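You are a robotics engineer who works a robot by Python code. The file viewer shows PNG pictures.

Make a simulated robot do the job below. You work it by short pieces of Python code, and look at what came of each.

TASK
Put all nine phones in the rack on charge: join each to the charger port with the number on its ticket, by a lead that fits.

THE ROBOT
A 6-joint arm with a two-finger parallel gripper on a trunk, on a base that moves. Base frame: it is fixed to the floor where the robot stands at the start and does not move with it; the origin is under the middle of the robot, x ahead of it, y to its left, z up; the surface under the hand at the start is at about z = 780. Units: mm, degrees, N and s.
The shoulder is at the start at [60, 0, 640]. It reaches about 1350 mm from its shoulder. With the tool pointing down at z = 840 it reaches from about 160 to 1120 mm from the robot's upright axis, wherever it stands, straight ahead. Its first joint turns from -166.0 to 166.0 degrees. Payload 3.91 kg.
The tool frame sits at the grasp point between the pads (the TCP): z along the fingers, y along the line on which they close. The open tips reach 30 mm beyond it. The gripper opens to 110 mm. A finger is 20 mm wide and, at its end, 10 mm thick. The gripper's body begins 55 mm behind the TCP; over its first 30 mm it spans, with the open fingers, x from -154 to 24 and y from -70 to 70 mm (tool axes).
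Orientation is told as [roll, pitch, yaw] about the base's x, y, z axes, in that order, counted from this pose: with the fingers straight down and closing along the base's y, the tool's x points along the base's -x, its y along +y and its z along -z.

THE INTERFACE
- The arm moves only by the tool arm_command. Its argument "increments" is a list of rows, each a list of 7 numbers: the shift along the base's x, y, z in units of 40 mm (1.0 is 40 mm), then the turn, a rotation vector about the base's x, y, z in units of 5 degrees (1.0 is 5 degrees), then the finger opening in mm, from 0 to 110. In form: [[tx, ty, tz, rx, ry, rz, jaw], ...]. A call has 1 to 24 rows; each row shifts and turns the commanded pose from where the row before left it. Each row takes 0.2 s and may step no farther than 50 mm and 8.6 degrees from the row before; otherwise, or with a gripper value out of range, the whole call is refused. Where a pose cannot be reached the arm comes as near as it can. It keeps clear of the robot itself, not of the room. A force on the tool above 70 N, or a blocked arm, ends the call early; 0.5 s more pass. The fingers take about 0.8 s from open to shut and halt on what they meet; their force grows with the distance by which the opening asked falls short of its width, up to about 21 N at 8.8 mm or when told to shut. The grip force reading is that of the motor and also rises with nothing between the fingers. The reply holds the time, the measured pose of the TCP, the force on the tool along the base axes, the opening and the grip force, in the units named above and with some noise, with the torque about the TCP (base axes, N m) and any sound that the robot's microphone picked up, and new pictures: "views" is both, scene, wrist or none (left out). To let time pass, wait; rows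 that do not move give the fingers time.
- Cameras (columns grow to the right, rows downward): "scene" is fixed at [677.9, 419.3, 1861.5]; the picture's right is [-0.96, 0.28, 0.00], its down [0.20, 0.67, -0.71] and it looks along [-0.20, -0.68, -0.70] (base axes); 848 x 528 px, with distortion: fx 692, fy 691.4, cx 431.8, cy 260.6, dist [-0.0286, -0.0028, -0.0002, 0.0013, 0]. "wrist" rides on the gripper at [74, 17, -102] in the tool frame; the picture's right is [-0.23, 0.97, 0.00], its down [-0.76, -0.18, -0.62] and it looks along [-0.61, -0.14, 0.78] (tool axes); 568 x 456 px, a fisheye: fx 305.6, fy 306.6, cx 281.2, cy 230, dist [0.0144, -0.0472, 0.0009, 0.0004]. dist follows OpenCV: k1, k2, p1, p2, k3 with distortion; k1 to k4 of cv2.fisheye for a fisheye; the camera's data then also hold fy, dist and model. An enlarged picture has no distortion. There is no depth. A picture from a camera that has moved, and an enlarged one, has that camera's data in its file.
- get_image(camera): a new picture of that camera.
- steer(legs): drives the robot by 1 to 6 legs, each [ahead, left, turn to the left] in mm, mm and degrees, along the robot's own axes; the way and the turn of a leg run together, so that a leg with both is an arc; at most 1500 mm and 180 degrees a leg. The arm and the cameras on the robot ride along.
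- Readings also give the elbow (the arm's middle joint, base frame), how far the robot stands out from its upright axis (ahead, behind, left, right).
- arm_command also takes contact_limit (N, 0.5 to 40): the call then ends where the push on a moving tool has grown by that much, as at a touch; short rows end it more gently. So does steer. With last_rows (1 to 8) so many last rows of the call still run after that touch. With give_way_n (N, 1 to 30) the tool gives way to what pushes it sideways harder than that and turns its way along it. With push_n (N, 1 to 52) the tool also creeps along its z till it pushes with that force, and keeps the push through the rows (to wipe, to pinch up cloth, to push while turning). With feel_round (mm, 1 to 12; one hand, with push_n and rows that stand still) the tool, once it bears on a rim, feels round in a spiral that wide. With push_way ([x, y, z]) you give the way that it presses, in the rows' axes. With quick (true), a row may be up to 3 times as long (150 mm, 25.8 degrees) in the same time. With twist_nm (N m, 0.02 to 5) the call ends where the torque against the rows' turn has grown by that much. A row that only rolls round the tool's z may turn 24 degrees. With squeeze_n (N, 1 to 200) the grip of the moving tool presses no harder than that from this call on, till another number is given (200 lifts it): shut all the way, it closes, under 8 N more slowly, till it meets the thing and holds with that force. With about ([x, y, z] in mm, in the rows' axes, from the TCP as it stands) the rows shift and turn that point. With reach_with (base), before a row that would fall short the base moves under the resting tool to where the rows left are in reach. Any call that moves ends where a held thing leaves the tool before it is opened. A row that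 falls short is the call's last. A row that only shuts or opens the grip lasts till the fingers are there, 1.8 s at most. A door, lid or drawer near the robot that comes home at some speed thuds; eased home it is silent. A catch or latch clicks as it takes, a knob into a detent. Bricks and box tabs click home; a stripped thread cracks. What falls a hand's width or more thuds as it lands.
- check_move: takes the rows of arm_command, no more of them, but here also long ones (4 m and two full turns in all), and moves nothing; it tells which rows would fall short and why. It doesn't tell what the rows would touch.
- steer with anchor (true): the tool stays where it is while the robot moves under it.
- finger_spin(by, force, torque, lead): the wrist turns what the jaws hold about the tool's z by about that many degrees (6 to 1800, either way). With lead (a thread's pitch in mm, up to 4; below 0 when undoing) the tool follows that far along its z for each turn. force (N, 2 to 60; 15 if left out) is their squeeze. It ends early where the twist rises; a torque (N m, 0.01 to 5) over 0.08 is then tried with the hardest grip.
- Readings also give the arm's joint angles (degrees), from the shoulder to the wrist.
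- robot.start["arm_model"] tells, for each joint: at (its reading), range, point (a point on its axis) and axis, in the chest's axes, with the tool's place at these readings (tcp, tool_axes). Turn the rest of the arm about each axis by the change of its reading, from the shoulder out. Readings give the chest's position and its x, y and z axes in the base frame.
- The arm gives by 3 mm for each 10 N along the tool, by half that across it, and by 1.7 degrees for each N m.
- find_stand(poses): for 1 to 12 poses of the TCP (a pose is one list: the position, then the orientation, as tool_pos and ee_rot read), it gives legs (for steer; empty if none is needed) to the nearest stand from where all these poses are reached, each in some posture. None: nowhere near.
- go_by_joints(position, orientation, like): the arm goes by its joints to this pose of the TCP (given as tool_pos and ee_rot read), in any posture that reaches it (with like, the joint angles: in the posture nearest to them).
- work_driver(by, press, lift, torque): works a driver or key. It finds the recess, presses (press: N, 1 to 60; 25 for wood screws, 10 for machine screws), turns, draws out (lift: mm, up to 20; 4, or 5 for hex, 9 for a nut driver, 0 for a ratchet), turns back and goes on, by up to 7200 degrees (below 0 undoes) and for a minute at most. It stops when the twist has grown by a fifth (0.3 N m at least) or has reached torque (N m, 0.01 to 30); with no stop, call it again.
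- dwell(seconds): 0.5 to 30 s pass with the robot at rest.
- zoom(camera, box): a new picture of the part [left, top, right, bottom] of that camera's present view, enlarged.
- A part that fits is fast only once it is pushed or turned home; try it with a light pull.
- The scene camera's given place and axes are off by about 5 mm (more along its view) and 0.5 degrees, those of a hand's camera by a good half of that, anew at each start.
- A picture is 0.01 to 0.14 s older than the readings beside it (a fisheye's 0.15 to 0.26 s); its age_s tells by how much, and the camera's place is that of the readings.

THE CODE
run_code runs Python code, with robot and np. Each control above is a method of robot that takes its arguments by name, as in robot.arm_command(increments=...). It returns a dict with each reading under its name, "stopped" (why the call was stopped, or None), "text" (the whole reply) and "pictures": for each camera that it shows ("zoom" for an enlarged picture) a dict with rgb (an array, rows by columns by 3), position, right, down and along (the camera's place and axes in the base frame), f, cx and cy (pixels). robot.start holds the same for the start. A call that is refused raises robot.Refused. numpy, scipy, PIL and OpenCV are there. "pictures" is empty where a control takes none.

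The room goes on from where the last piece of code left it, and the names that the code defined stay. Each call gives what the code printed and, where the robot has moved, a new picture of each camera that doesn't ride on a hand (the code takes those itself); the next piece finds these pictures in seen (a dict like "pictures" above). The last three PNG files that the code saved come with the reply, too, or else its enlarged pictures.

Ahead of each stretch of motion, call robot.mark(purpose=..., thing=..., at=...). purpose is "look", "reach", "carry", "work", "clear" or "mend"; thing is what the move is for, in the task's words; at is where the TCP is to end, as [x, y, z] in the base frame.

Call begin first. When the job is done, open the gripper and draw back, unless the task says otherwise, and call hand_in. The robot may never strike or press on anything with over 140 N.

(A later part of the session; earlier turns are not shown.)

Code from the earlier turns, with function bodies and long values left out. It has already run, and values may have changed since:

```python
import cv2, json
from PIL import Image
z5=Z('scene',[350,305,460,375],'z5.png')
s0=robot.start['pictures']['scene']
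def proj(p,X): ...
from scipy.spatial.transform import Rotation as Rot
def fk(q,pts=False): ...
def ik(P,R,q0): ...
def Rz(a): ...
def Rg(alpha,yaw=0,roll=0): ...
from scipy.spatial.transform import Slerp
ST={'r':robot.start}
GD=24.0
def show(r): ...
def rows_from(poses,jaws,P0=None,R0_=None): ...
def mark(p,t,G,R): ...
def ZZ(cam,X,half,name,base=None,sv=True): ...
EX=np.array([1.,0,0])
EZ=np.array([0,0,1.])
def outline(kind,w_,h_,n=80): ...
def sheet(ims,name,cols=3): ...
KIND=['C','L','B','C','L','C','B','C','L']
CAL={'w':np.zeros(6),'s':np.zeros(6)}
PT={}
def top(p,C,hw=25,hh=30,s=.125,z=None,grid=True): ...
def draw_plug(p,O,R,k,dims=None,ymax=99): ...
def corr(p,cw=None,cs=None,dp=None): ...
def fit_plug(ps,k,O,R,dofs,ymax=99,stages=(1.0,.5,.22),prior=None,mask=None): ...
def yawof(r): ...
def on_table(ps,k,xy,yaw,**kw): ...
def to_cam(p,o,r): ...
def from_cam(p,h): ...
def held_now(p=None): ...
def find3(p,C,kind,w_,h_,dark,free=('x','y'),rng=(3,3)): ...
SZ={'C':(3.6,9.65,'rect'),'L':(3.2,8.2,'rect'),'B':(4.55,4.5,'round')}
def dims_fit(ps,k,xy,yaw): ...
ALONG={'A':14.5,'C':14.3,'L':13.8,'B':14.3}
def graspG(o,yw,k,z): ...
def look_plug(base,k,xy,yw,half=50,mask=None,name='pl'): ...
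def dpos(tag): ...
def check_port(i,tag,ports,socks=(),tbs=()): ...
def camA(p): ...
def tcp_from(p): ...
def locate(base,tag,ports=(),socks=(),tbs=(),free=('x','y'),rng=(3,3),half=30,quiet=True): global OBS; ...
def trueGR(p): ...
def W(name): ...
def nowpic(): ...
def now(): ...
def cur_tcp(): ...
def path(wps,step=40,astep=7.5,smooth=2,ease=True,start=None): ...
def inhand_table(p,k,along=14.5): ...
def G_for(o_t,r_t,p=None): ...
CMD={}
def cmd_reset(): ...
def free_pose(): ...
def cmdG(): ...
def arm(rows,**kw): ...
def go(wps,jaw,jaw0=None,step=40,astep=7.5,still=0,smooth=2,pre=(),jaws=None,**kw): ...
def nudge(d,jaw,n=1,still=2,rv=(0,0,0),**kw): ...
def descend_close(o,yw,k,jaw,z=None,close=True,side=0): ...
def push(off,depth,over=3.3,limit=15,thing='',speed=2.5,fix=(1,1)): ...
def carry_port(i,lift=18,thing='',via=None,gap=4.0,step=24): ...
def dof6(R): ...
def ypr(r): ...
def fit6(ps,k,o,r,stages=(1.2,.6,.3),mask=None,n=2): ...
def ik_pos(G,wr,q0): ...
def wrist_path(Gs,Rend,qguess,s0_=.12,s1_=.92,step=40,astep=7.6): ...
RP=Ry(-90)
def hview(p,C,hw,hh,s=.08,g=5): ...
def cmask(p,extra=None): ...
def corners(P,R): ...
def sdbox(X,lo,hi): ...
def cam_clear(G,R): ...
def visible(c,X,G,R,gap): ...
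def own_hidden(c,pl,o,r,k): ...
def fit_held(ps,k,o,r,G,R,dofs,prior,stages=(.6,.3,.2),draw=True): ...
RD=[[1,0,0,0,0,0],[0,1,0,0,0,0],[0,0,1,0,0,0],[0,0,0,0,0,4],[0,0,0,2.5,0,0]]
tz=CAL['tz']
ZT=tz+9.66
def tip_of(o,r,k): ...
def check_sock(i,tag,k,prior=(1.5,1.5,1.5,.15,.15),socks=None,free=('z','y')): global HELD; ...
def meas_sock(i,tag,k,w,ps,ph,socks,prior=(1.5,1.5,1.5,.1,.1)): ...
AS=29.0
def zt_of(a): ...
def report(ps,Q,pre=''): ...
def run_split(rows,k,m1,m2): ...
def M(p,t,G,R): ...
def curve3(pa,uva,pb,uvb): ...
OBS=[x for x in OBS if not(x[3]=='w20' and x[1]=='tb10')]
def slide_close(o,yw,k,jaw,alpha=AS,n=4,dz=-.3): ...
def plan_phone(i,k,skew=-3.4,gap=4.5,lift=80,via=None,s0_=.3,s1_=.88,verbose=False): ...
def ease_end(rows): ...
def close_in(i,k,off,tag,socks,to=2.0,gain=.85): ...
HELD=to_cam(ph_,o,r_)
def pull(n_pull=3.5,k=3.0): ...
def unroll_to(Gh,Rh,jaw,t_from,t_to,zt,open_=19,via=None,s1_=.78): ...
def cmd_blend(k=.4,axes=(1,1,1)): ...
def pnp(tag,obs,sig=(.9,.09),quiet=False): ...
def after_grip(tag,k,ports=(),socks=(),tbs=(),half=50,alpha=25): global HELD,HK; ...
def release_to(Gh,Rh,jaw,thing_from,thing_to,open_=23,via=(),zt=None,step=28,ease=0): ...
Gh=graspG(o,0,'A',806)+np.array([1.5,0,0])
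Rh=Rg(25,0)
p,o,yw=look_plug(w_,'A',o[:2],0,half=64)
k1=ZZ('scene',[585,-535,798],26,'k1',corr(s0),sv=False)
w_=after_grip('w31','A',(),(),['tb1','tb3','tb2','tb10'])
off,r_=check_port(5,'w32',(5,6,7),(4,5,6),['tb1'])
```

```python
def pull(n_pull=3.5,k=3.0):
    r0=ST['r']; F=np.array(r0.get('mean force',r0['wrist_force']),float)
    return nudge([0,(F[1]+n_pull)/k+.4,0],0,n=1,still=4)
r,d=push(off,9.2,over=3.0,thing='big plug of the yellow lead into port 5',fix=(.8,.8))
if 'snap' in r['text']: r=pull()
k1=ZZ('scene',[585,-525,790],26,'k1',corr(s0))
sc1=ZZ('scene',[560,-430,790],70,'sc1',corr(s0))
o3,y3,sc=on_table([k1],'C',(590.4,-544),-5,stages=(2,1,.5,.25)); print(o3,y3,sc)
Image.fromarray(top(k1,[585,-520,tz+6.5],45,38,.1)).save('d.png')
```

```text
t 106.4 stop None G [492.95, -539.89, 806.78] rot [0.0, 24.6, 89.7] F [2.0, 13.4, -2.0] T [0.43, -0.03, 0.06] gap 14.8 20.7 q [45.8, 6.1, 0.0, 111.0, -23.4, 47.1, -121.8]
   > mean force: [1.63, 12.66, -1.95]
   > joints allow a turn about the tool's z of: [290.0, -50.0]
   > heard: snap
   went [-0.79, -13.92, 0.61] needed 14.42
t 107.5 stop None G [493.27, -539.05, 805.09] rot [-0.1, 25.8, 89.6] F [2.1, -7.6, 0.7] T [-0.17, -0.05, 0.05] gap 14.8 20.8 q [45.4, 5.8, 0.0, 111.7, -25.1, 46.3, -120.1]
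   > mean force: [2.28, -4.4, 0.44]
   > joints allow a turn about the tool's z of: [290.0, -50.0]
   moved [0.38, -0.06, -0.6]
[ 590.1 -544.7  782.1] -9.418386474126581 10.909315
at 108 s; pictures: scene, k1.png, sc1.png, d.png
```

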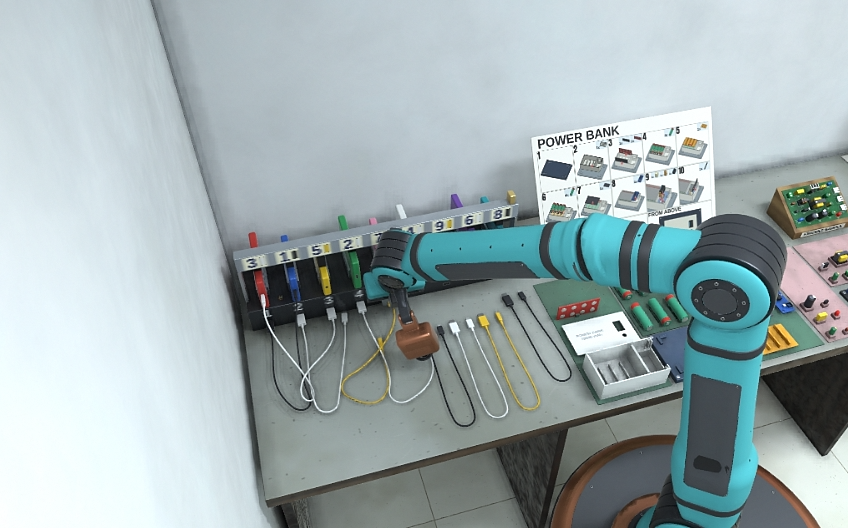

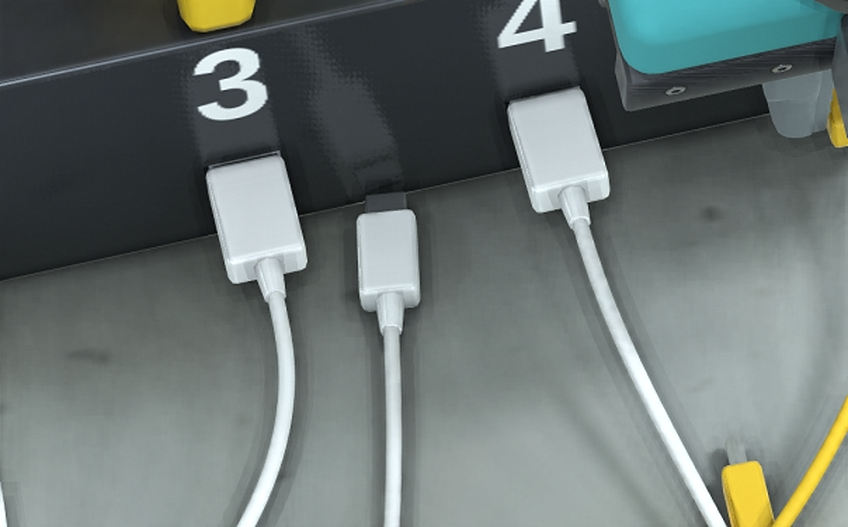

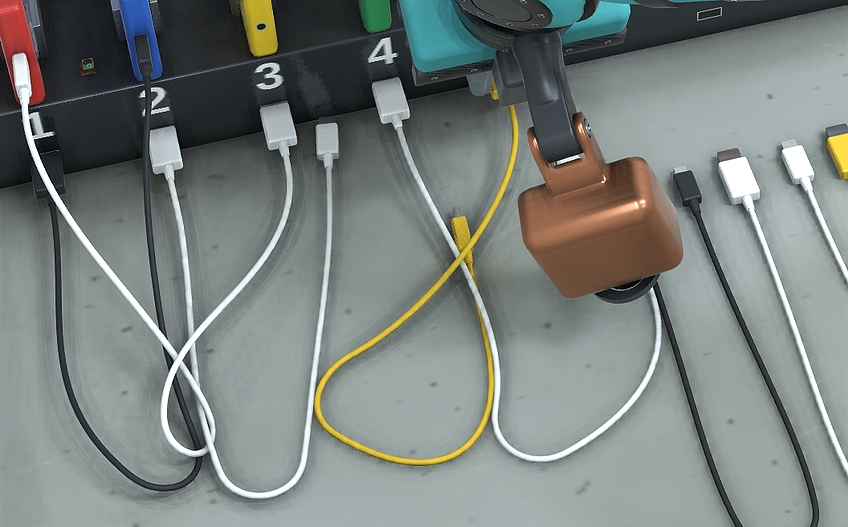

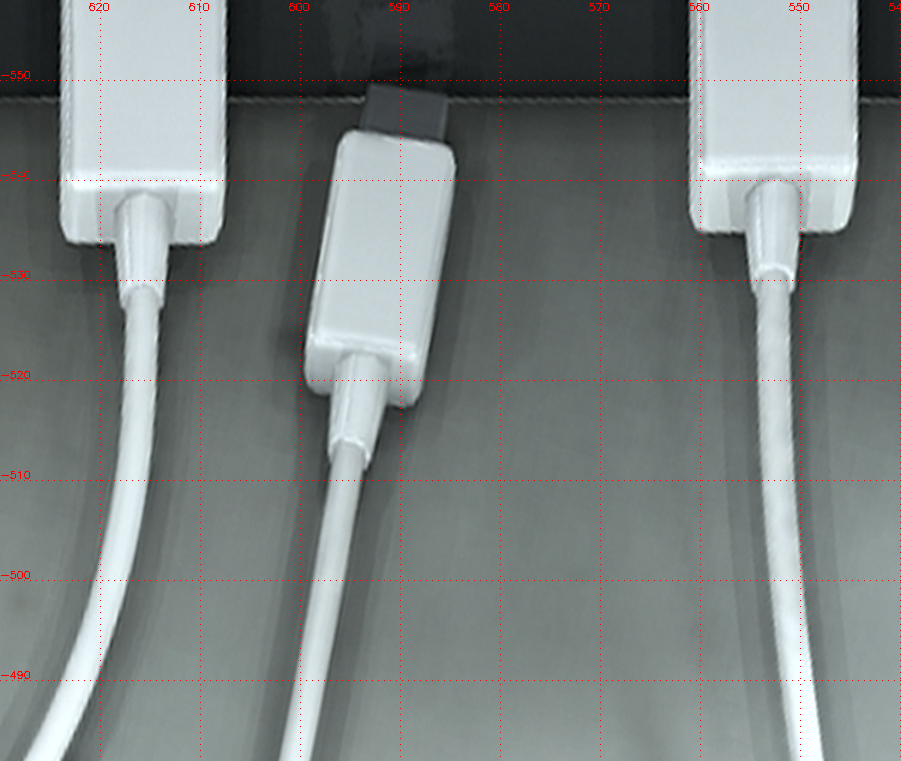

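```python
def seat(n,k,half=18):
    C=PT[n]; p=ZZ('scene',C+np.array([0,12,0]),half,'seat_'+n,corr(s0),sv=False); p['tag']=None; R_=np.eye(3) if n[0]=='p' else RP
    o,r,sc,x=fit_plug([p],k,C+np.array([0,.5,0]),R_,[[1,0,0,0,0,0],[0,1,0,0,0,0],[0,0,0,0,0,2.5]],stages=(.8,.4,.25),mask=lambda q:q[:,1]>-.1)
    print(n,(o-C).round(2).tolist(),round(x[2]*2.5,1),round(float(sc),1)); return p['rgb'][40:500,270:600]
sheet([seat(f'port{i}','A') for i in (1,2,3,4)]+[seat('sock1','C'),seat('sock2','L')],'d.png',6)
```

```text
port1 [0.22, -0.06, 0.0] -2.0 5.7
port2 [-0.16, 0.42, 0.0] -1.0 13.4
port3 [0.41, 1.21, 0.0] 0.2 14.5
port4 [0.13, 0.14, 0.0] 0.3 13.2
sock1 [-0.09, 0.36, 0.0] -3.1 11.5
sock2 [0.32, -0.16, 0.0] -2.1 8.4
at 108 s; pictures: none, as the robot has not moved
```

View /workdir/runs/start0/d.png

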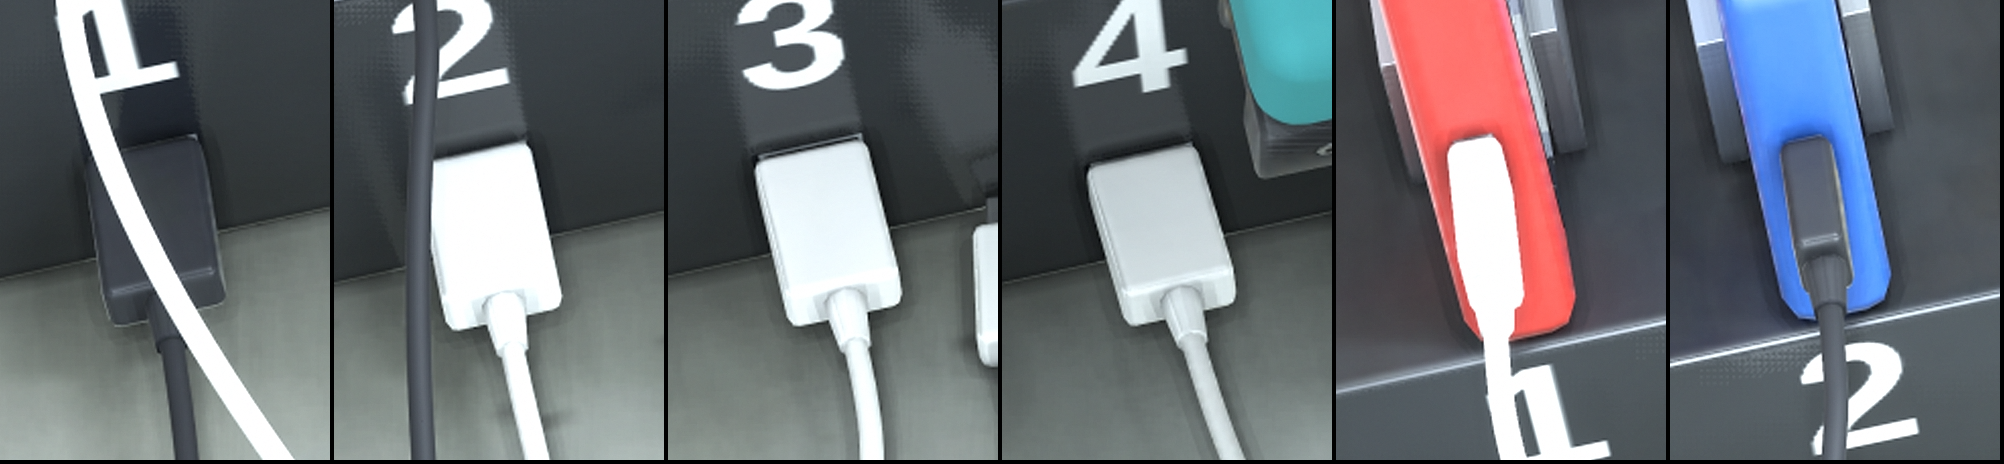

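```python
yw=-8; LEAN=-9; Rl=Rg(AS,yw,LEAN); o3=np.array([590.1,-544.7,0])
def lowpts(G,R,gap):
    P=G-GD*R[:,2]; return np.array([P+R@np.array([-10,y,30]) for y in (-gap/2-10,-gap/2,gap/2,gap/2+10)])
Gl=graspG(o3,yw,'C',800); lp=lowpts(Gl,Rl,15); Gl[2]+=tz+.3-lp[:,2].min()
mid=lowpts(Gl,Rl,15)[1:3].mean(0); c0=o3+Rz(yw)@np.array([0,21,0]); Gl[:2]+=(Rz(yw)@np.array([((c0-mid)@Rz(yw))[0]+.4,0,0]))[:2]
print(Gl,lowpts(Gl,Rl,15),cam_clear(Gl,Rl))
P=Gl-GD*Rl[:,2]; F=P+np.array([[x,-17.5,z] for x in np.linspace(-10,10,11) for z in np.linspace(0,30,16)])@Rl.T
print('finger to port-3 plug',sdbox(F,[608.3,-552,793.5],[624,-525.8,802]).min())
Gh=Gl+np.array([-3,0,19])
r=release_to(Gh,Rl,15,'big plug of the yellow lead in port 5','small plug of the white lead for phone 4',via=[([545,-520,832],Rg(27,-4,-4))],ease=1.5,zt=Gl[2])
w_=W('w33'); ims=locate(w_,'w33',(6,),(3,4,5),['tb1','tb2','tb10'],free=('x','y'),rng=(3,3)); cmd_blend()
p,o,yw_=look_plug(w_,'C',o3[:2],-9,half=60,mask=lambda q:(q[:,1]<3)|(q[:,0]>0)); print(now()[0]-Gh)
sheet([draw_plug(p,o,Rz(yw_),'C'),np.vstack(ims[:3])],'d.png',2)
```

```text
[ 591.1 -529.4  791.9] [[ 610.6 -526.2  784.7]
 [ 600.8 -524.9  783.1]
 [ 586.1 -522.8  780.8]
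 [ 576.3 -521.4  779.2]] {'phones': 28.1, 'base': 97.7, 'stand': 376.8}
finger to port-3 plug -0.5290984606501752
t 110.6 stop None G [587.89, -531.91, 811.28] rot [-10.2, 28.7, 77.0] F [0.0, -0.4, 0.7] T [-0.03, -0.04, 0.0] gap 14.9 0.1 q [39.1, 9.9, 0.0, 106.6, -29.7, 44.4, -100.7]
   > mean force: [0.02, 0.01, -0.31]
   > joints allow a turn about the tool's z of: [270.0, -70.0]
   off target [0.3, -1.92, 0.63] [0.03, 0.28, -0.15] 8 rows
pnp [-0.44, -0.0, -0.73, 0.04, -0.1, 0.01] sd [0.14, 0.12, 0.08] res {'tb1': 0.3, 'tb2': 0.6, 'tb10': 6.2, 'sock3': 0.5, 'sock4': 0.4, 'sock5': 0.1}
   true-cmd [0.11, -1.81, -0.03] [0.07, 0.18, -0.13]
plug [590.21, -544.25, 782.14] -8.9 10.7
[ 0.1 -1.8 -0. ]
at 111 s; pictures: scene, w33.png, d.png
```

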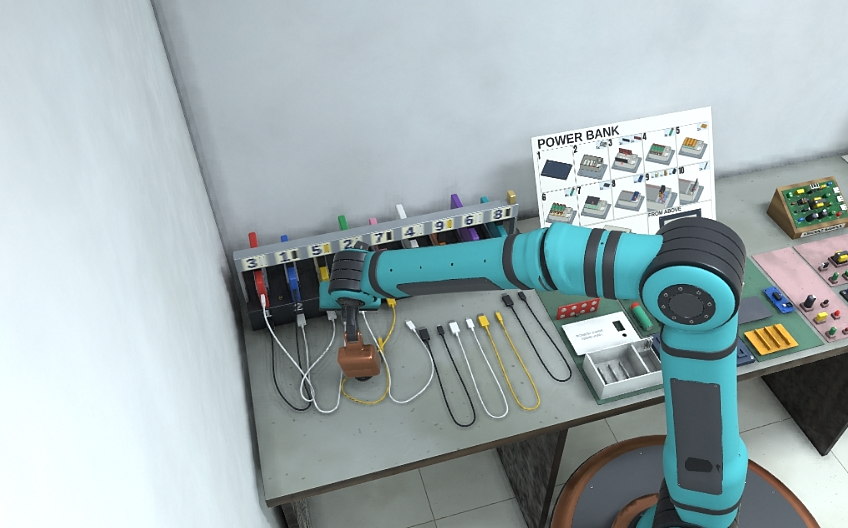

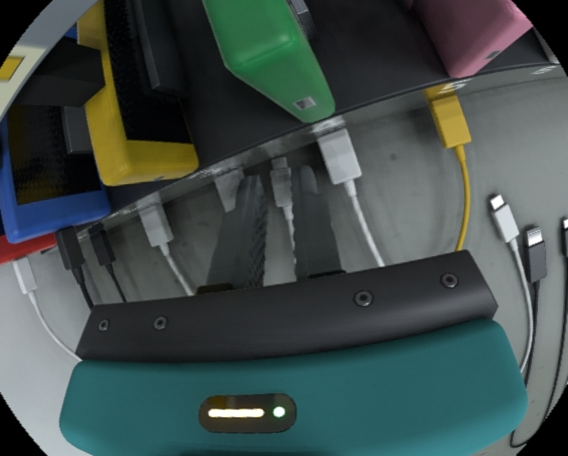

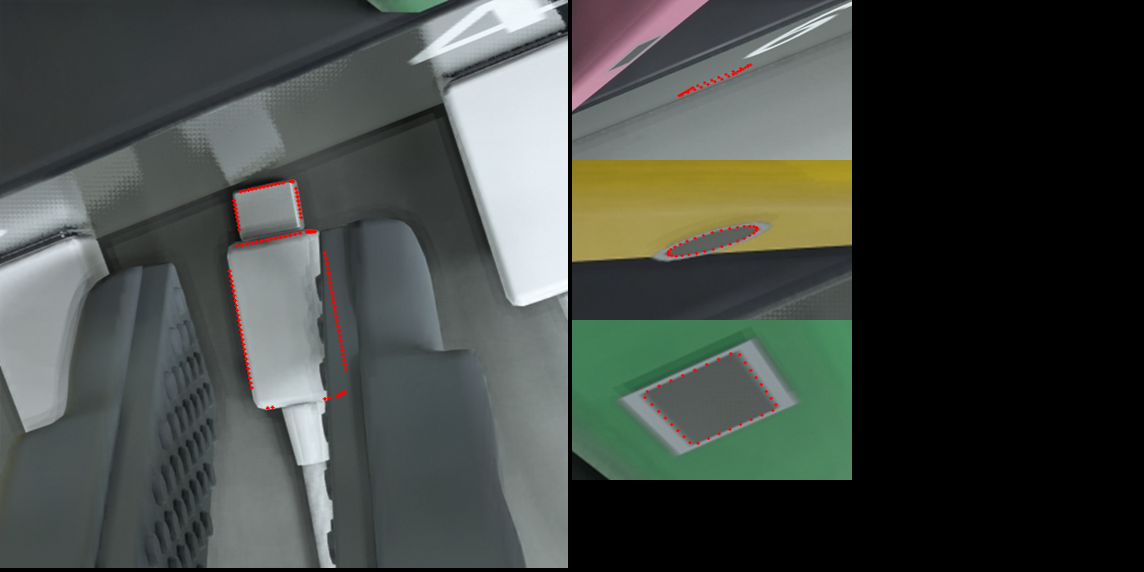

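```python
OBS=[x for x in OBS if not(x[3]=='w33' and x[1]=='tb10')]
cmd_blend(.5)
Gl2=Gl+np.array([-.6,.5,.5])
r=go([(Gl2,Rl)],15,step=5,still=2,contact_limit=3)
w_=W('w34'); ims=locate(w_,'w34',(),(4,5),['tb1','tb2'],free=('x','y'),rng=(3,3))
p,o,yw_=look_plug(w_,'C',o3[:2],-9,half=60,mask=lambda q:(q[:,1]<3)|(q[:,0]>0)); print(now()[0]-Gl2,lowpts(*now(),15))
Image.fromarray(draw_plug(p,o,Rz(yw_),'C')).save('d.png')
```

```text
true-cmd [0.07, -1.09, -0.02] [0.04, 0.11, -0.08]
t 112.2 stop None G [591.68, -528.44, 793.5] rot [-10.2, 28.8, 77.0] F [0.2, 0.7, -0.4] T [0.02, 0.05, 0.02] gap 14.9 0.1 q [38.8, 10.6, 0.0, 107.6, -30.7, 43.0, -99.1]
   > mean force: [0.18, 0.4, 0.13]
   > joints allow a turn about the tool's z of: [270.0, -70.0]
   off target [1.46, -0.4, 0.4] [0.01, 0.17, -0.04] 7 rows
pnp [-1.09, 0.61, 1.03, 0.01, 0.02, -0.04] sd [0.12, 0.12, 0.1] res {'tb1': 0.4, 'tb2': 0.4, 'sock4': 0.3, 'sock5': 0.3}
plug [590.14, -544.42, 782.14] -9.1 12.2
[0.3 0.2 1.4] [[ 610.3 -525.6  786.5]
 [ 600.5 -524.2  785. ]
 [ 585.8 -522.1  782.7]
 [ 576.  -520.7  781.2]]
at 112 s; pictures: scene, w34.png, d.png
```

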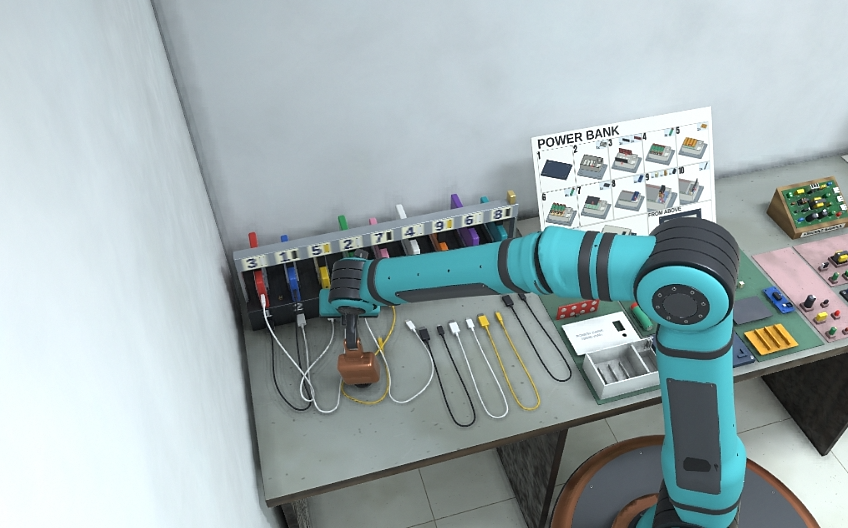

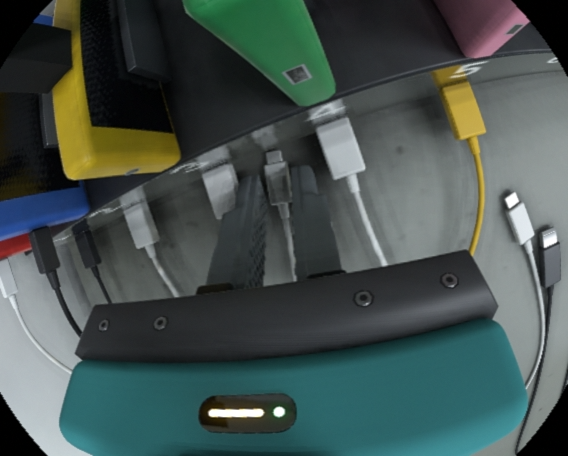

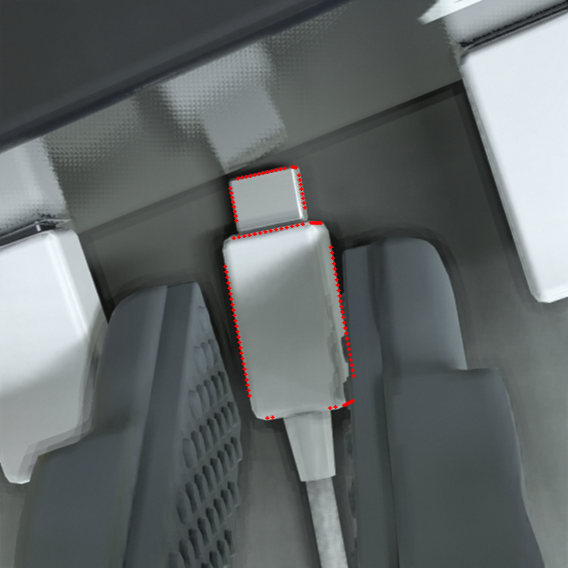

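```python
cmd_blend(.6)
yw=-6; Rt=Rg(AS,yw); Gt=graspG(o+np.array([-3.8,0,0]),yw,'C',zt_of(AS)-.4); G=cmdG(); G1=G+np.array([.2,0,-2.0]); sl=Slerp([0,1],Rot.from_matrix([CMD['R'],Rt]))
G1[2]=Gl[2]+.1
ps=[(G1-GD*CMD['R'][:,2],CMD['R'])]+[(G1+(Gt-G1)*np.array([a**.8,a,a])-GD*sl(a).as_matrix()[:,2],sl(a).as_matrix()) for a in (.25,.55,.85,1)]
r=arm(rows_from(ps,[15]*5,*free_pose())+[[0,0,0,0,0,0,15]]+[[0]*7]*3); show(r); print(now()[0]-Gt)
def after_grip(tag,k,ports=(),socks=(),tbs=(),half=50,alpha=25,free=('x','z')):
    global HELD,HK
    w=W(tag); ims=locate(w,tag,ports,socks,tbs,free=free,rng=(3,7) if free[1]=='z' else (3,3))
    Fz=ST['r'].get('mean force',ST['r']['wrist_force'])[2]; dz=now()[0][2]-zt_of(alpha); print('above touch',round(dz,2),'Fz',Fz)
    if Fz>.9: CAL['dp'][tag][2]-=.8*dz
    p=ZZ('wrist',now()[0]+np.array([0,-8,-5]),half,tag+'_h',corr(w),sv=False); p['tag']=tag
    o,r_=inhand_table(p,k,ALONG[k]); HELD=to_cam(p,o,r_); HK=k; print('HELD',HELD[0].round(2).tolist())
    Image.fromarray(draw_plug(p,o,r_,k)).save('e.png'); return w
w_=after_grip('w35','C',(),(3,4,5),['tb1','tb2'],half=44,alpha=AS,free=('x','y'))
```

```text
true-cmd [0.33, 0.2, 1.42] [0.02, 0.19, -0.09]
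t 114.5 stop None G [586.65, -530.34, 788.59] rot [-0.2, 28.9, 83.9] F [0.0, 1.0, 2.0] T [0.06, 0.05, -0.03] gap 11.0 20.6 q [38.0, 12.5, 0.0, 105.3, -31.9, 50.3, -103.7]
   > mean force: [0.54, 1.21, 2.66]
   > joints allow a turn about the tool's z of: [270.0, -70.0]
[0.3 0.  0.3]
pnp [-0.86, 0.22, 0.36, 0.03, 0.03, 0.03] sd [0.11, 0.11, 0.06] res {'tb1': 1.2, 'tb2': 0.6, 'sock3': 0.2, 'sock4': 0.3, 'sock5': 0.2}
above touch 0.24 Fz 2.66
on table [585.21, -544.62, 782.14] yaw -6.0 tool yaw -6.0 sc 11.3 G-o [0.48, 15.86, 6.89]
HELD [-3.5, -34.64, 155.96]
at 115 s; pictures: scene, w35.png, e.png
```

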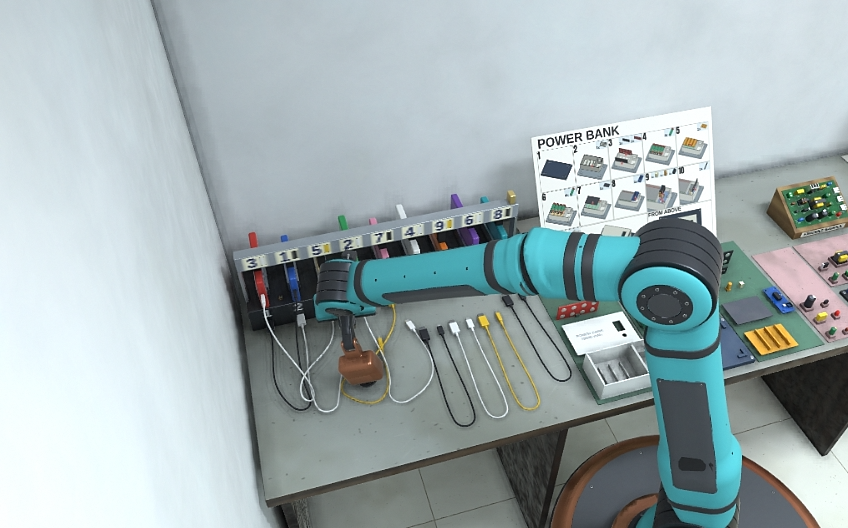

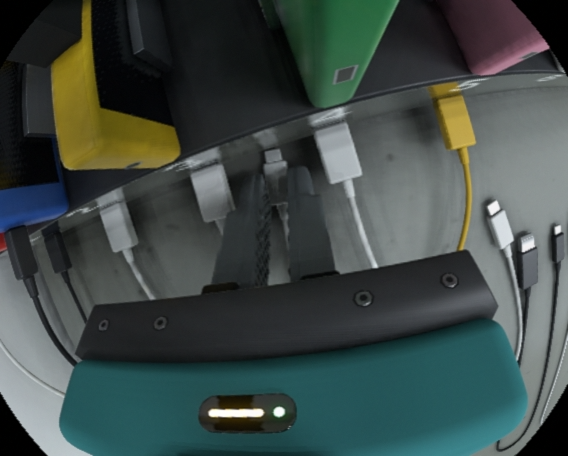

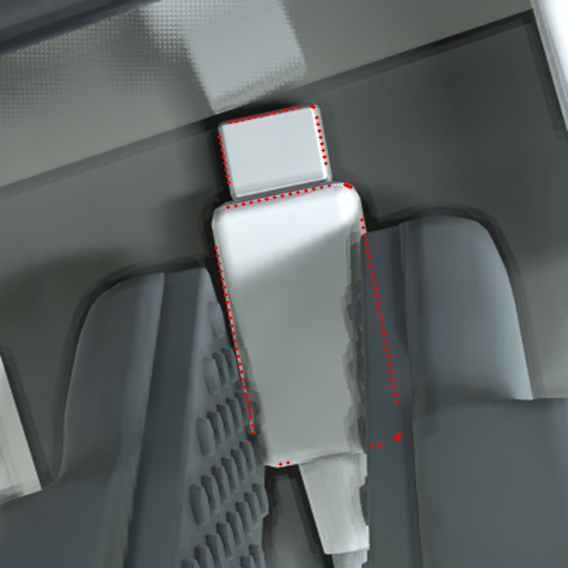

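```python
def meas_sock(i,tag,k,w,ps,ph,socks,prior=(2.5,1.5,1.5,.15,.1),r_ref=None):
    ims0=locate(w,tag,(),socks,[],free=('z','y'),rng=(3.5,3))
    G,R=now(); o0,r0=from_cam(ph,HELD); S=PT[f'sock{i}']; print('pred tip',(tip_of(o0,r0,k)-S).round(2).tolist())
    # the camera's place along its view is weak: search it with the scene picture
    base=CAL['dp'][tag].copy(); ray_=S-corr(w)['position']; ray_/=np.linalg.norm(ray_); res=[]
    for t in np.arange(-2.4,2.41,.8):
        CAL['dp'][tag]=base+np.r_[t*ray_,0,0,0]; G,R=now(); o,r_=from_cam(ph,HELD)
        o,r_,x,sc,ims=fit_held([ps,ph],k,o,r_,G,R,RD,prior,stages=(.4,.2)); res.append((sc,t+x[0],o,r_,x,ims))
    res.sort(key=lambda a:-a[0]); print('cands',[(round(float(a[0]),1),round(float(a[1]),2)) for a in res[:4]])
    CAL['dp'][tag]=base+np.r_[res[0][1]*ray_,0,0,0]; G,R=now(); o,r_=from_cam(ph,HELD)
    o,r_,x,sc,ims=fit_held([ps,ph],k,o,r_,G,R,RD,prior,stages=(.3,.2)); off=tip_of(o,r_,k)-S
    print('tip off',off.round(2).tolist(),'skew z,x,roll',ypr(r_@RP.T),x.round(2).tolist(),round(float(sc),1))
    a,b,kd=SZ[KIND[i-1]]; ol=outline(kd,a,b,40); c=corr(ps); u0,v0=proj(c,o)[0]; sc_=16/(ps['f']/abs((o-c['position'])@c['along']))
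    for u,v in (proj(c,S+ol[:,:1]*EX+ol[:,1:]*EZ)-[u0,v0])*sc_+230: cv2.circle(ims[0],(int(round(u*8)),int(round(v*8))),8,(0,255,0),-1,cv2.LINE_AA,3)
    sheet(ims+[np.vstack(ims0)],'d.png',3); return off,o,r_
rows,Gt,Rt,ok=plan_phone(4,'C',skew=-3.0,gap=4,s0_=.36); print(ok)
if ok:
    mark('carry','small plug of the white lead to phone 4',Gt+np.array([0,-10.7,0]),Rt)
    r=arm(ease_end(rows)+[[0]*7]*4); show(r)
    w_,ps_,ph_=check_sock(4,'w36','C'); off,o,r_=meas_sock(4,'w36','C',w_,ps_,ph_,(4,5)); cmd_blend()
```

```text
rows 16 low [803, 824, 837, 838, 840, 836, 832, 829, 826, 824, 822, 822, 822, 822, 820, 819] cam [44, 71, 90, 96, 99, 96, 90, 80, 70, 64, 59, 55, 48, 39, 23, 13] seated {'phones': 2.7, 'base': 7.3, 'stand': 221.3} q [ 54.2   2.8   0.  131.8 -30.2 -49.1 -68.7]
every row is in reach
True
t 118.8 stop None G [548.0, -524.95, 872.88] rot [-90.2, 0.0, 58.2] F [0.3, -0.2, -1.5] T [-0.02, 0.01, 0.03] gap 11.0 21.2 q [54.2, 3.0, 0.0, 131.9, -30.0, -49.4, -69.3]
   > mean force: [-0.02, -0.31, 0.09]
   > joints allow a turn about the tool's z of: [240.0, -100.0]
pnp [-0.51, 0.04, -0.22, -0.0, -0.01, 0.05] sd [0.72, 0.31, 0.2] res {'sock4': 0.4, 'sock5': 0.4}
pred tip [-0.41, 3.75, 0.14]
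cands [(19.8, -1.81), (19.7, -1.79), (19.3, -1.79), (13.5, 1.52)]
tip off [-2.2, 4.07, -0.14] skew z,x,roll [-3.4 -0.2 -0.1] [0.01, 0.0, -0.07, -0.1, -0.02] 19.8
   true-cmd [-2.15, 0.07, -0.13] [-0.11, -0.07, -0.04]
at 119 s; pictures: scene, w36.png, d.png
```

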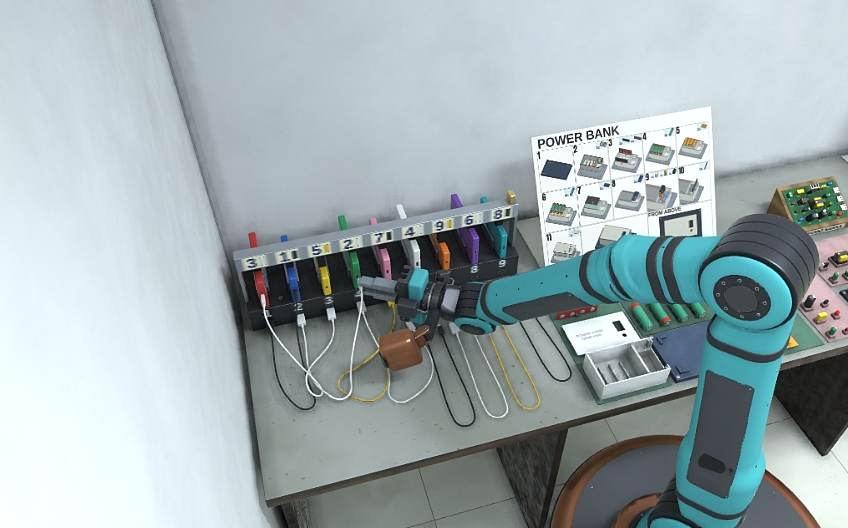

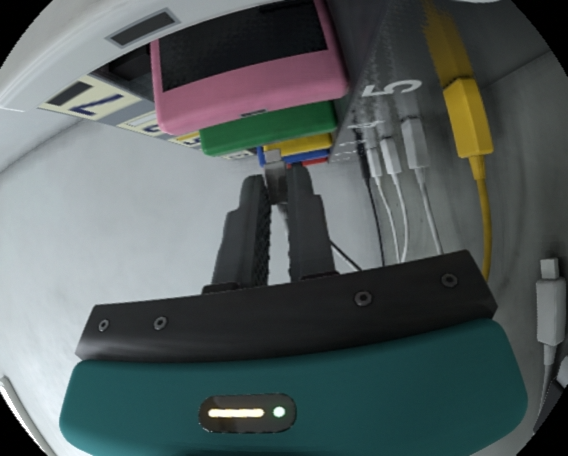

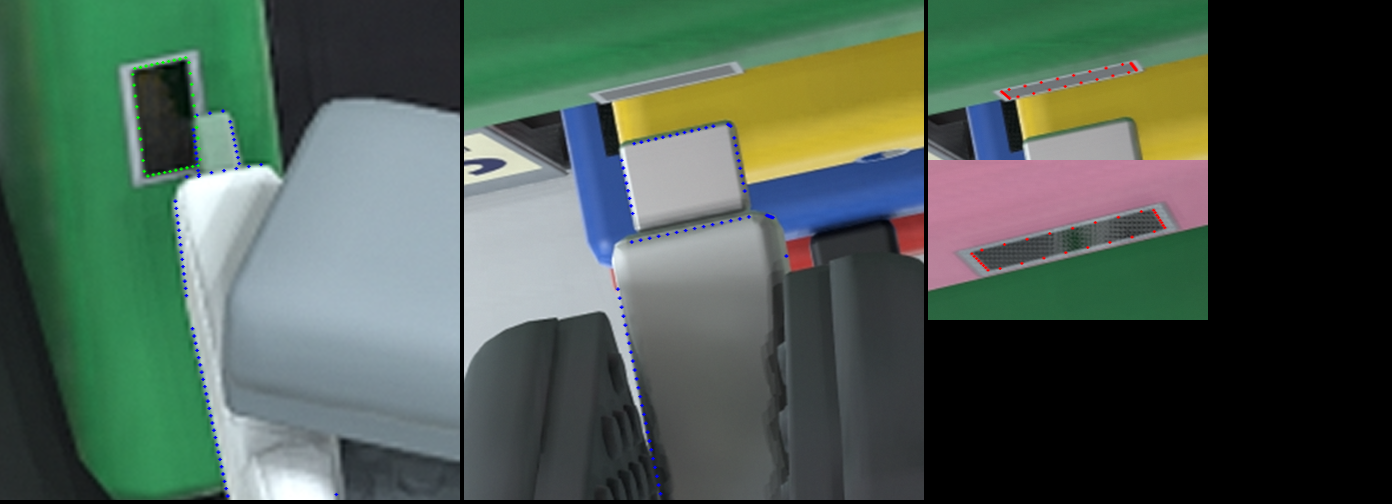

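```python
HELD=to_cam(ph_,o,r_)
off,o,r_=close_in(4,'C',off,'w37',(4,5),to=1.8,gain=.9)
```

```text
t 119.9 stop None G [550.9, -528.75, 875.18] rot [-90.2, 0.0, 58.2] F [0.1, -0.1, -1.4] T [0.01, -0.04, 0.01] gap 11.0 20.4 q [54.1, 3.2, 0.0, 131.5, -29.9, -49.2, -69.3]
   > mean force: [0.08, -0.24, 0.01]
   > joints allow a turn about the tool's z of: [240.0, -100.0]
   moved [4.88, -1.93, 1.82]
pnp [-0.43, -0.65, -1.14, 0.0, -0.01, 0.03] sd [0.72, 0.29, 0.2] res {'sock4': 0.4, 'sock5': 0.4}
pred tip [2.21, 1.58, 0.57]
cands [(20.2, -1.64), (20.1, -1.62), (19.7, -1.62), (12.7, 0.61)]
tip off [0.6, 1.82, 0.41] skew z,x,roll [-3.7 -0.2 -0.1] [0.02, -0.04, 0.03, -0.05, -0.02] 20.1
at 120 s; pictures: scene, w37.png, d.png
```

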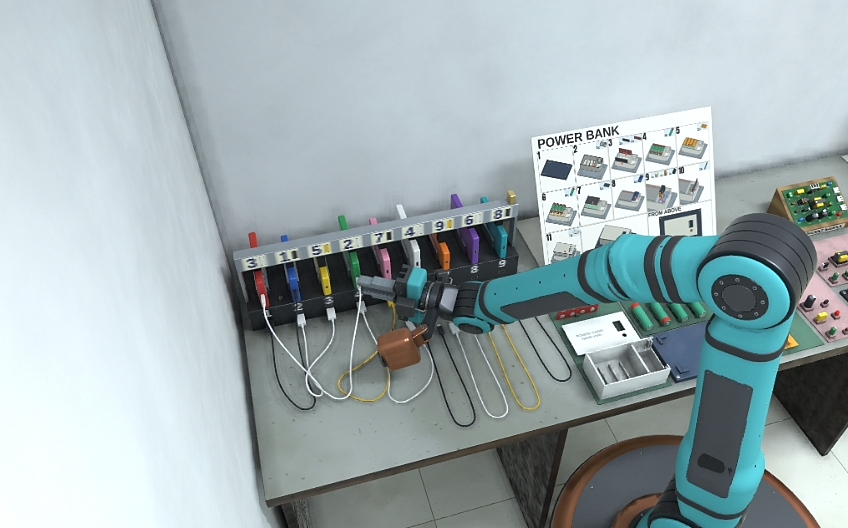

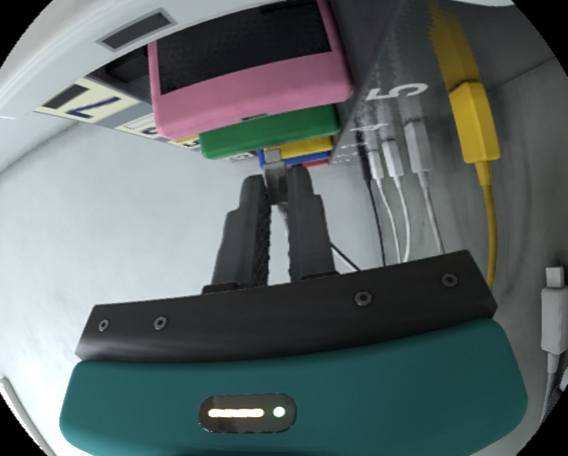

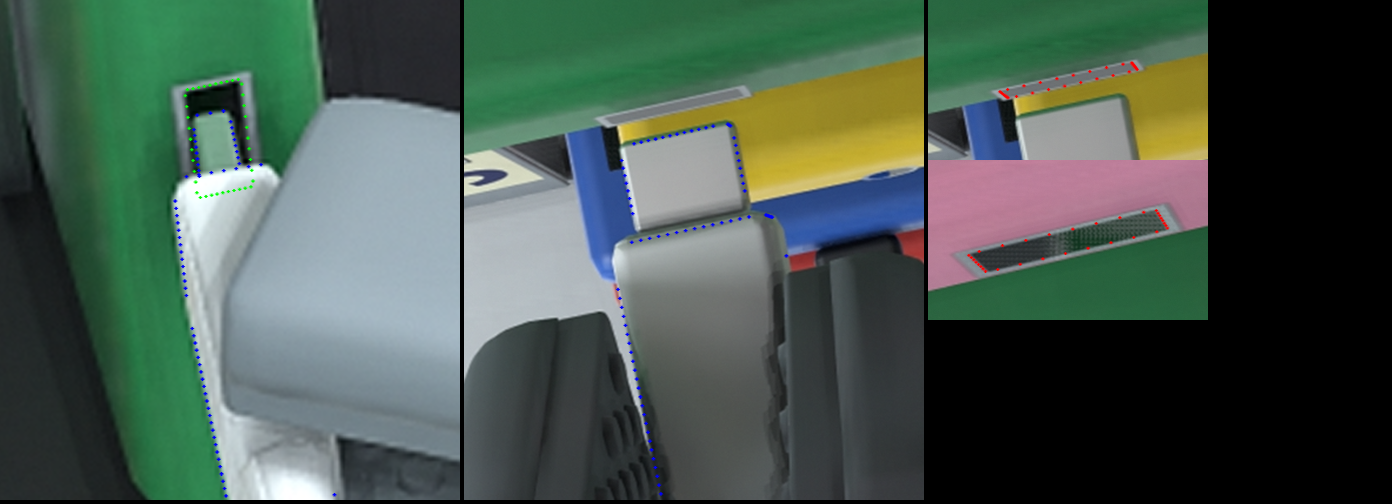

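```python
r,d=push(np.array([.65,1.8,.3]),6.7,over=3.0,limit=14,thing='small plug of the white lead into phone 4',speed=2)
if 'snap' in r['text']: r=pull(2.5,2.8)
sc1=ZZ('scene',[540,-440,800],60,'sc1',corr(s0))
k1=ZZ('scene',[535,-450,785],24,'k1',corr(s0))
```

```text
t 122.1 stop None G [548.06, -536.54, 874.57] rot [-90.4, 0.1, 58.5] F [-0.5, 9.3, 2.0] T [-0.06, -0.08, 0.23] gap 11.0 21.5 q [55.0, 4.0, 0.0, 130.8, -31.4, -49.9, -68.4]
   > mean force: [-0.89, 8.48, 2.85]
   > joints allow a turn about the tool's z of: [240.0, -100.0]
   > heard: snap
   went [-0.09, -8.45, -0.66] needed 8.5
t 123.2 stop None G [548.31, -536.49, 874.57] rot [-90.4, 0.0, 57.8] F [-0.9, -3.6, 2.7] T [-0.1, -0.07, -0.12] gap 11.0 21.1 q [54.6, 3.8, 0.0, 131.0, -30.0, -49.5, -69.3]
   > mean force: [-0.55, -2.69, 2.81]
   > joints allow a turn about the tool's z of: [240.0, -100.0]
   moved [0.65, -0.2, -0.39]
at 123 s; pictures: scene, sc1.png, k1.png
```

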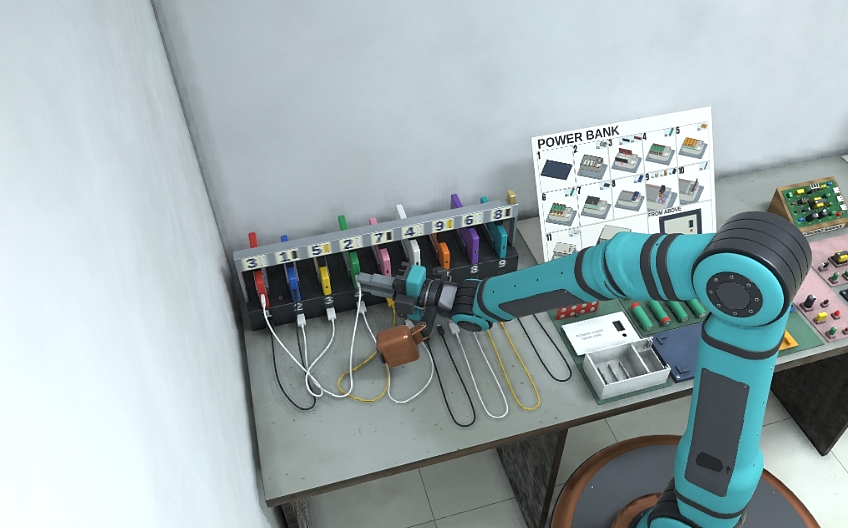

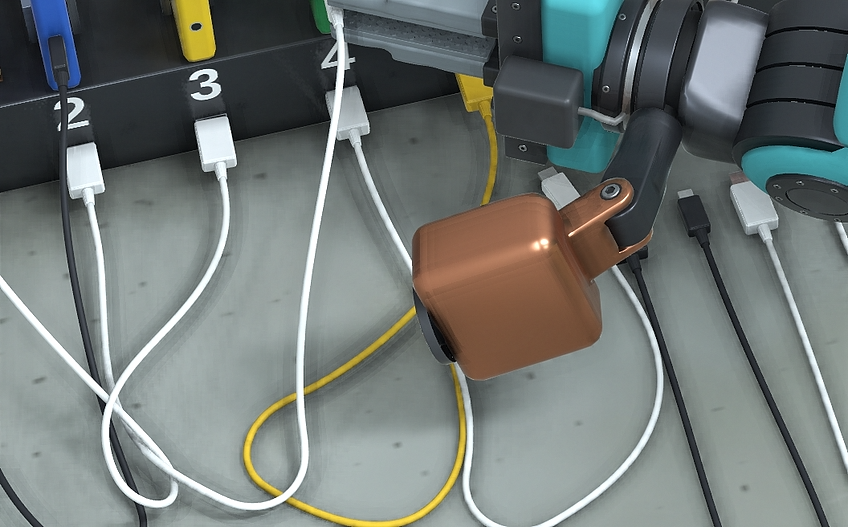

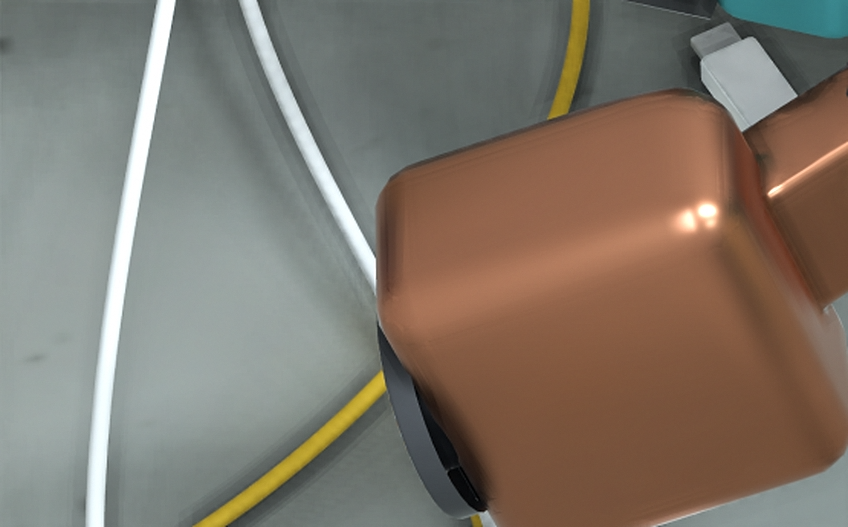

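```python
Gh=np.array([531,-470,826.]); Rh=Rg(25,-5)
r=unroll_to(Gh,Rh,12,'small plug of the white lead in phone 4','round plug of the yellow lead for phone 3',ZT,via=[np.array([520,-490,890.]),np.array([526,-474,880.])],s1_=.74)
if r:
    w_=W('w38'); ims=locate(w_,'w38',(6,7),(3,5,6),['tb1'],free=('x','z'),rng=(3,7)); cmd_blend()
    k6=ZZ('wrist',[533,-452,785],80,'k6',corr(w_)); k6['tag']='w38'
    k1=ZZ('scene',[535,-450,785],30,'k1',corr(s0))
```

```text
rows 15 low [820, 821, 823, 827, 832, 838, 844, 851, 857, 864, 868, 869, 869, 848, 838] cam [16, 29, 43, 56, 73, 87, 96, 105, 114, 120, 124, 127, 124, 99, 89] q [  38.     4.3    0.   110.9  -26.4   53.3 -108.6]
would fall short: row 8 (row 8: the arm can't take that pose from this posture; short by 4.0 mm and 5.0 degrees; another posture of the arm reaches the last pose; with reach_with the robot looks for a place from which the rows are in reach)
NOT RUN
at 123 s; pictures: scene
```

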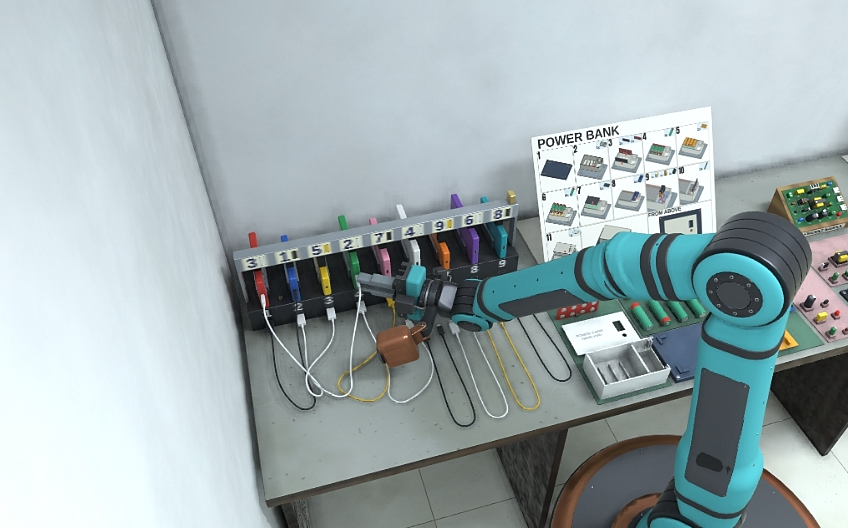

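```python
def wrist_path(Gs,Rend,qguess,s0_=.12,s1_=.92,step=40,astep=7.4):
    q0=np.array(ST['r']['joint angles'],float); G0,Rc=cmdG(),CMD['R']
    p,r=fk(q0); dG=G0-(p+GD*r[:,2]); dR=Rc@r.T
    Gs=[G0]+[np.array(g,float) for g in Gs]
    R1=dR.T@Rend; q1=ik(Gs[-1]-dG-GD*R1[:,2],R1,qguess)
    Gs=np.array(Gs); L=np.r_[0,np.cumsum(np.linalg.norm(np.diff(Gs,axis=0),axis=1))]; t=np.linspace(0,1,121)
    C=np.stack([np.interp(t,L/L[-1],Gs[:,i]) for i in range(3)],1); k=10
    pad=np.r_[2*C[0]-C[k:0:-1],C,2*C[-1]-C[-2:-k-2:-1]]; C=np.stack([np.convolve(pad[:,i],np.ones(2*k+1)/(2*k+1),'valid') for i in range(3)],1)
    u=np.clip((t-s0_)/(s1_-s0_),0,1); u=.5*u+.5*(3*u*u-2*u**3); q=q0; Rs_=[];Q=[]
    for g,uu in zip(C,u):
        q=ik_pos(g-dG,q0[4:]+(q1[4:]-q0[4:])*uu,q); Rs_.append(dR@fk(q)[1]); Q.append(q)
    Q=np.array(Q); Rs_[-1]=Rend; P_=C-GD*np.array([r[:,2] for r in Rs_])
    d=np.maximum(np.linalg.norm(np.diff(P_,axis=0),axis=1)/step,[np.degrees(np.linalg.norm(Rot.from_matrix(b@a.T).as_rotvec()))/astep for a,b in zip(Rs_[:-1],Rs_[1:])])
    S=np.r_[0,np.cumsum(d)]; sg=np.sign(Q[-1,5]-Q[0,5]); Sx=np.interp(0,sg*Q[:,5],S)
    a,b=Sx-.52,Sx+.52
    na=int(np.ceil(a+.4)); wa_=np.ones(na); wa_[0]=.6; nb=int(np.ceil(S[-1]-b+.6)); wb_=np.ones(nb); wb_[-1]=.4
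    s=np.r_[np.cumsum(wa_)/wa_.sum()*a,b,b+np.cumsum(wb_)/wb_.sum()*(S[-1]-b)]
    ti=np.interp(s,S,t); sl=Slerp(t,Rot.from_matrix(Rs_))
    ps=[(np.array([np.interp(x,t,P_[:,i]) for i in range(3)]),sl(min(x,1)).as_matrix()) for x in ti]
    return ps,np.array([[np.interp(x,t,Q[:,i]) for i in range(7)] for x in ti])
r=unroll_to(Gh,Rh,12,'small plug of the white lead in phone 4','round plug of the yellow lead for phone 3',ZT,via=[np.array([520,-490,890.]),np.array([526,-474,880.])],s1_=.74)
if r:
    w_=W('w38'); ims=locate(w_,'w38',(6,7),(3,5,6),['tb1'],free=('x','z'),rng=(3,7)); cmd_blend()
    k6=ZZ('wrist',[533,-452,785],80,'k6',corr(w_)); k6['tag']='w38'
    k1=ZZ('scene',[535,-450,785],30,'k1',corr(s0))
```

```text
rows 15 low [820, 821, 823, 827, 832, 838, 844, 850, 857, 864, 868, 869, 869, 848, 838] cam [16, 29, 43, 56, 72, 86, 96, 105, 114, 120, 124, 127, 124, 99, 89] q [  38.     4.3    0.   110.9  -26.4   53.3 -108.6]
would fall short: row 8, 9, 10, 11 (row 8: the arm can't take that pose from this posture; short by 4.0 mm and 5.0 degrees; another posture of the arm reaches the last pose; with reach_with the robot looks for a place from which the rows are in reach)
NOT RUN
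at 123 s; pictures: scene
```

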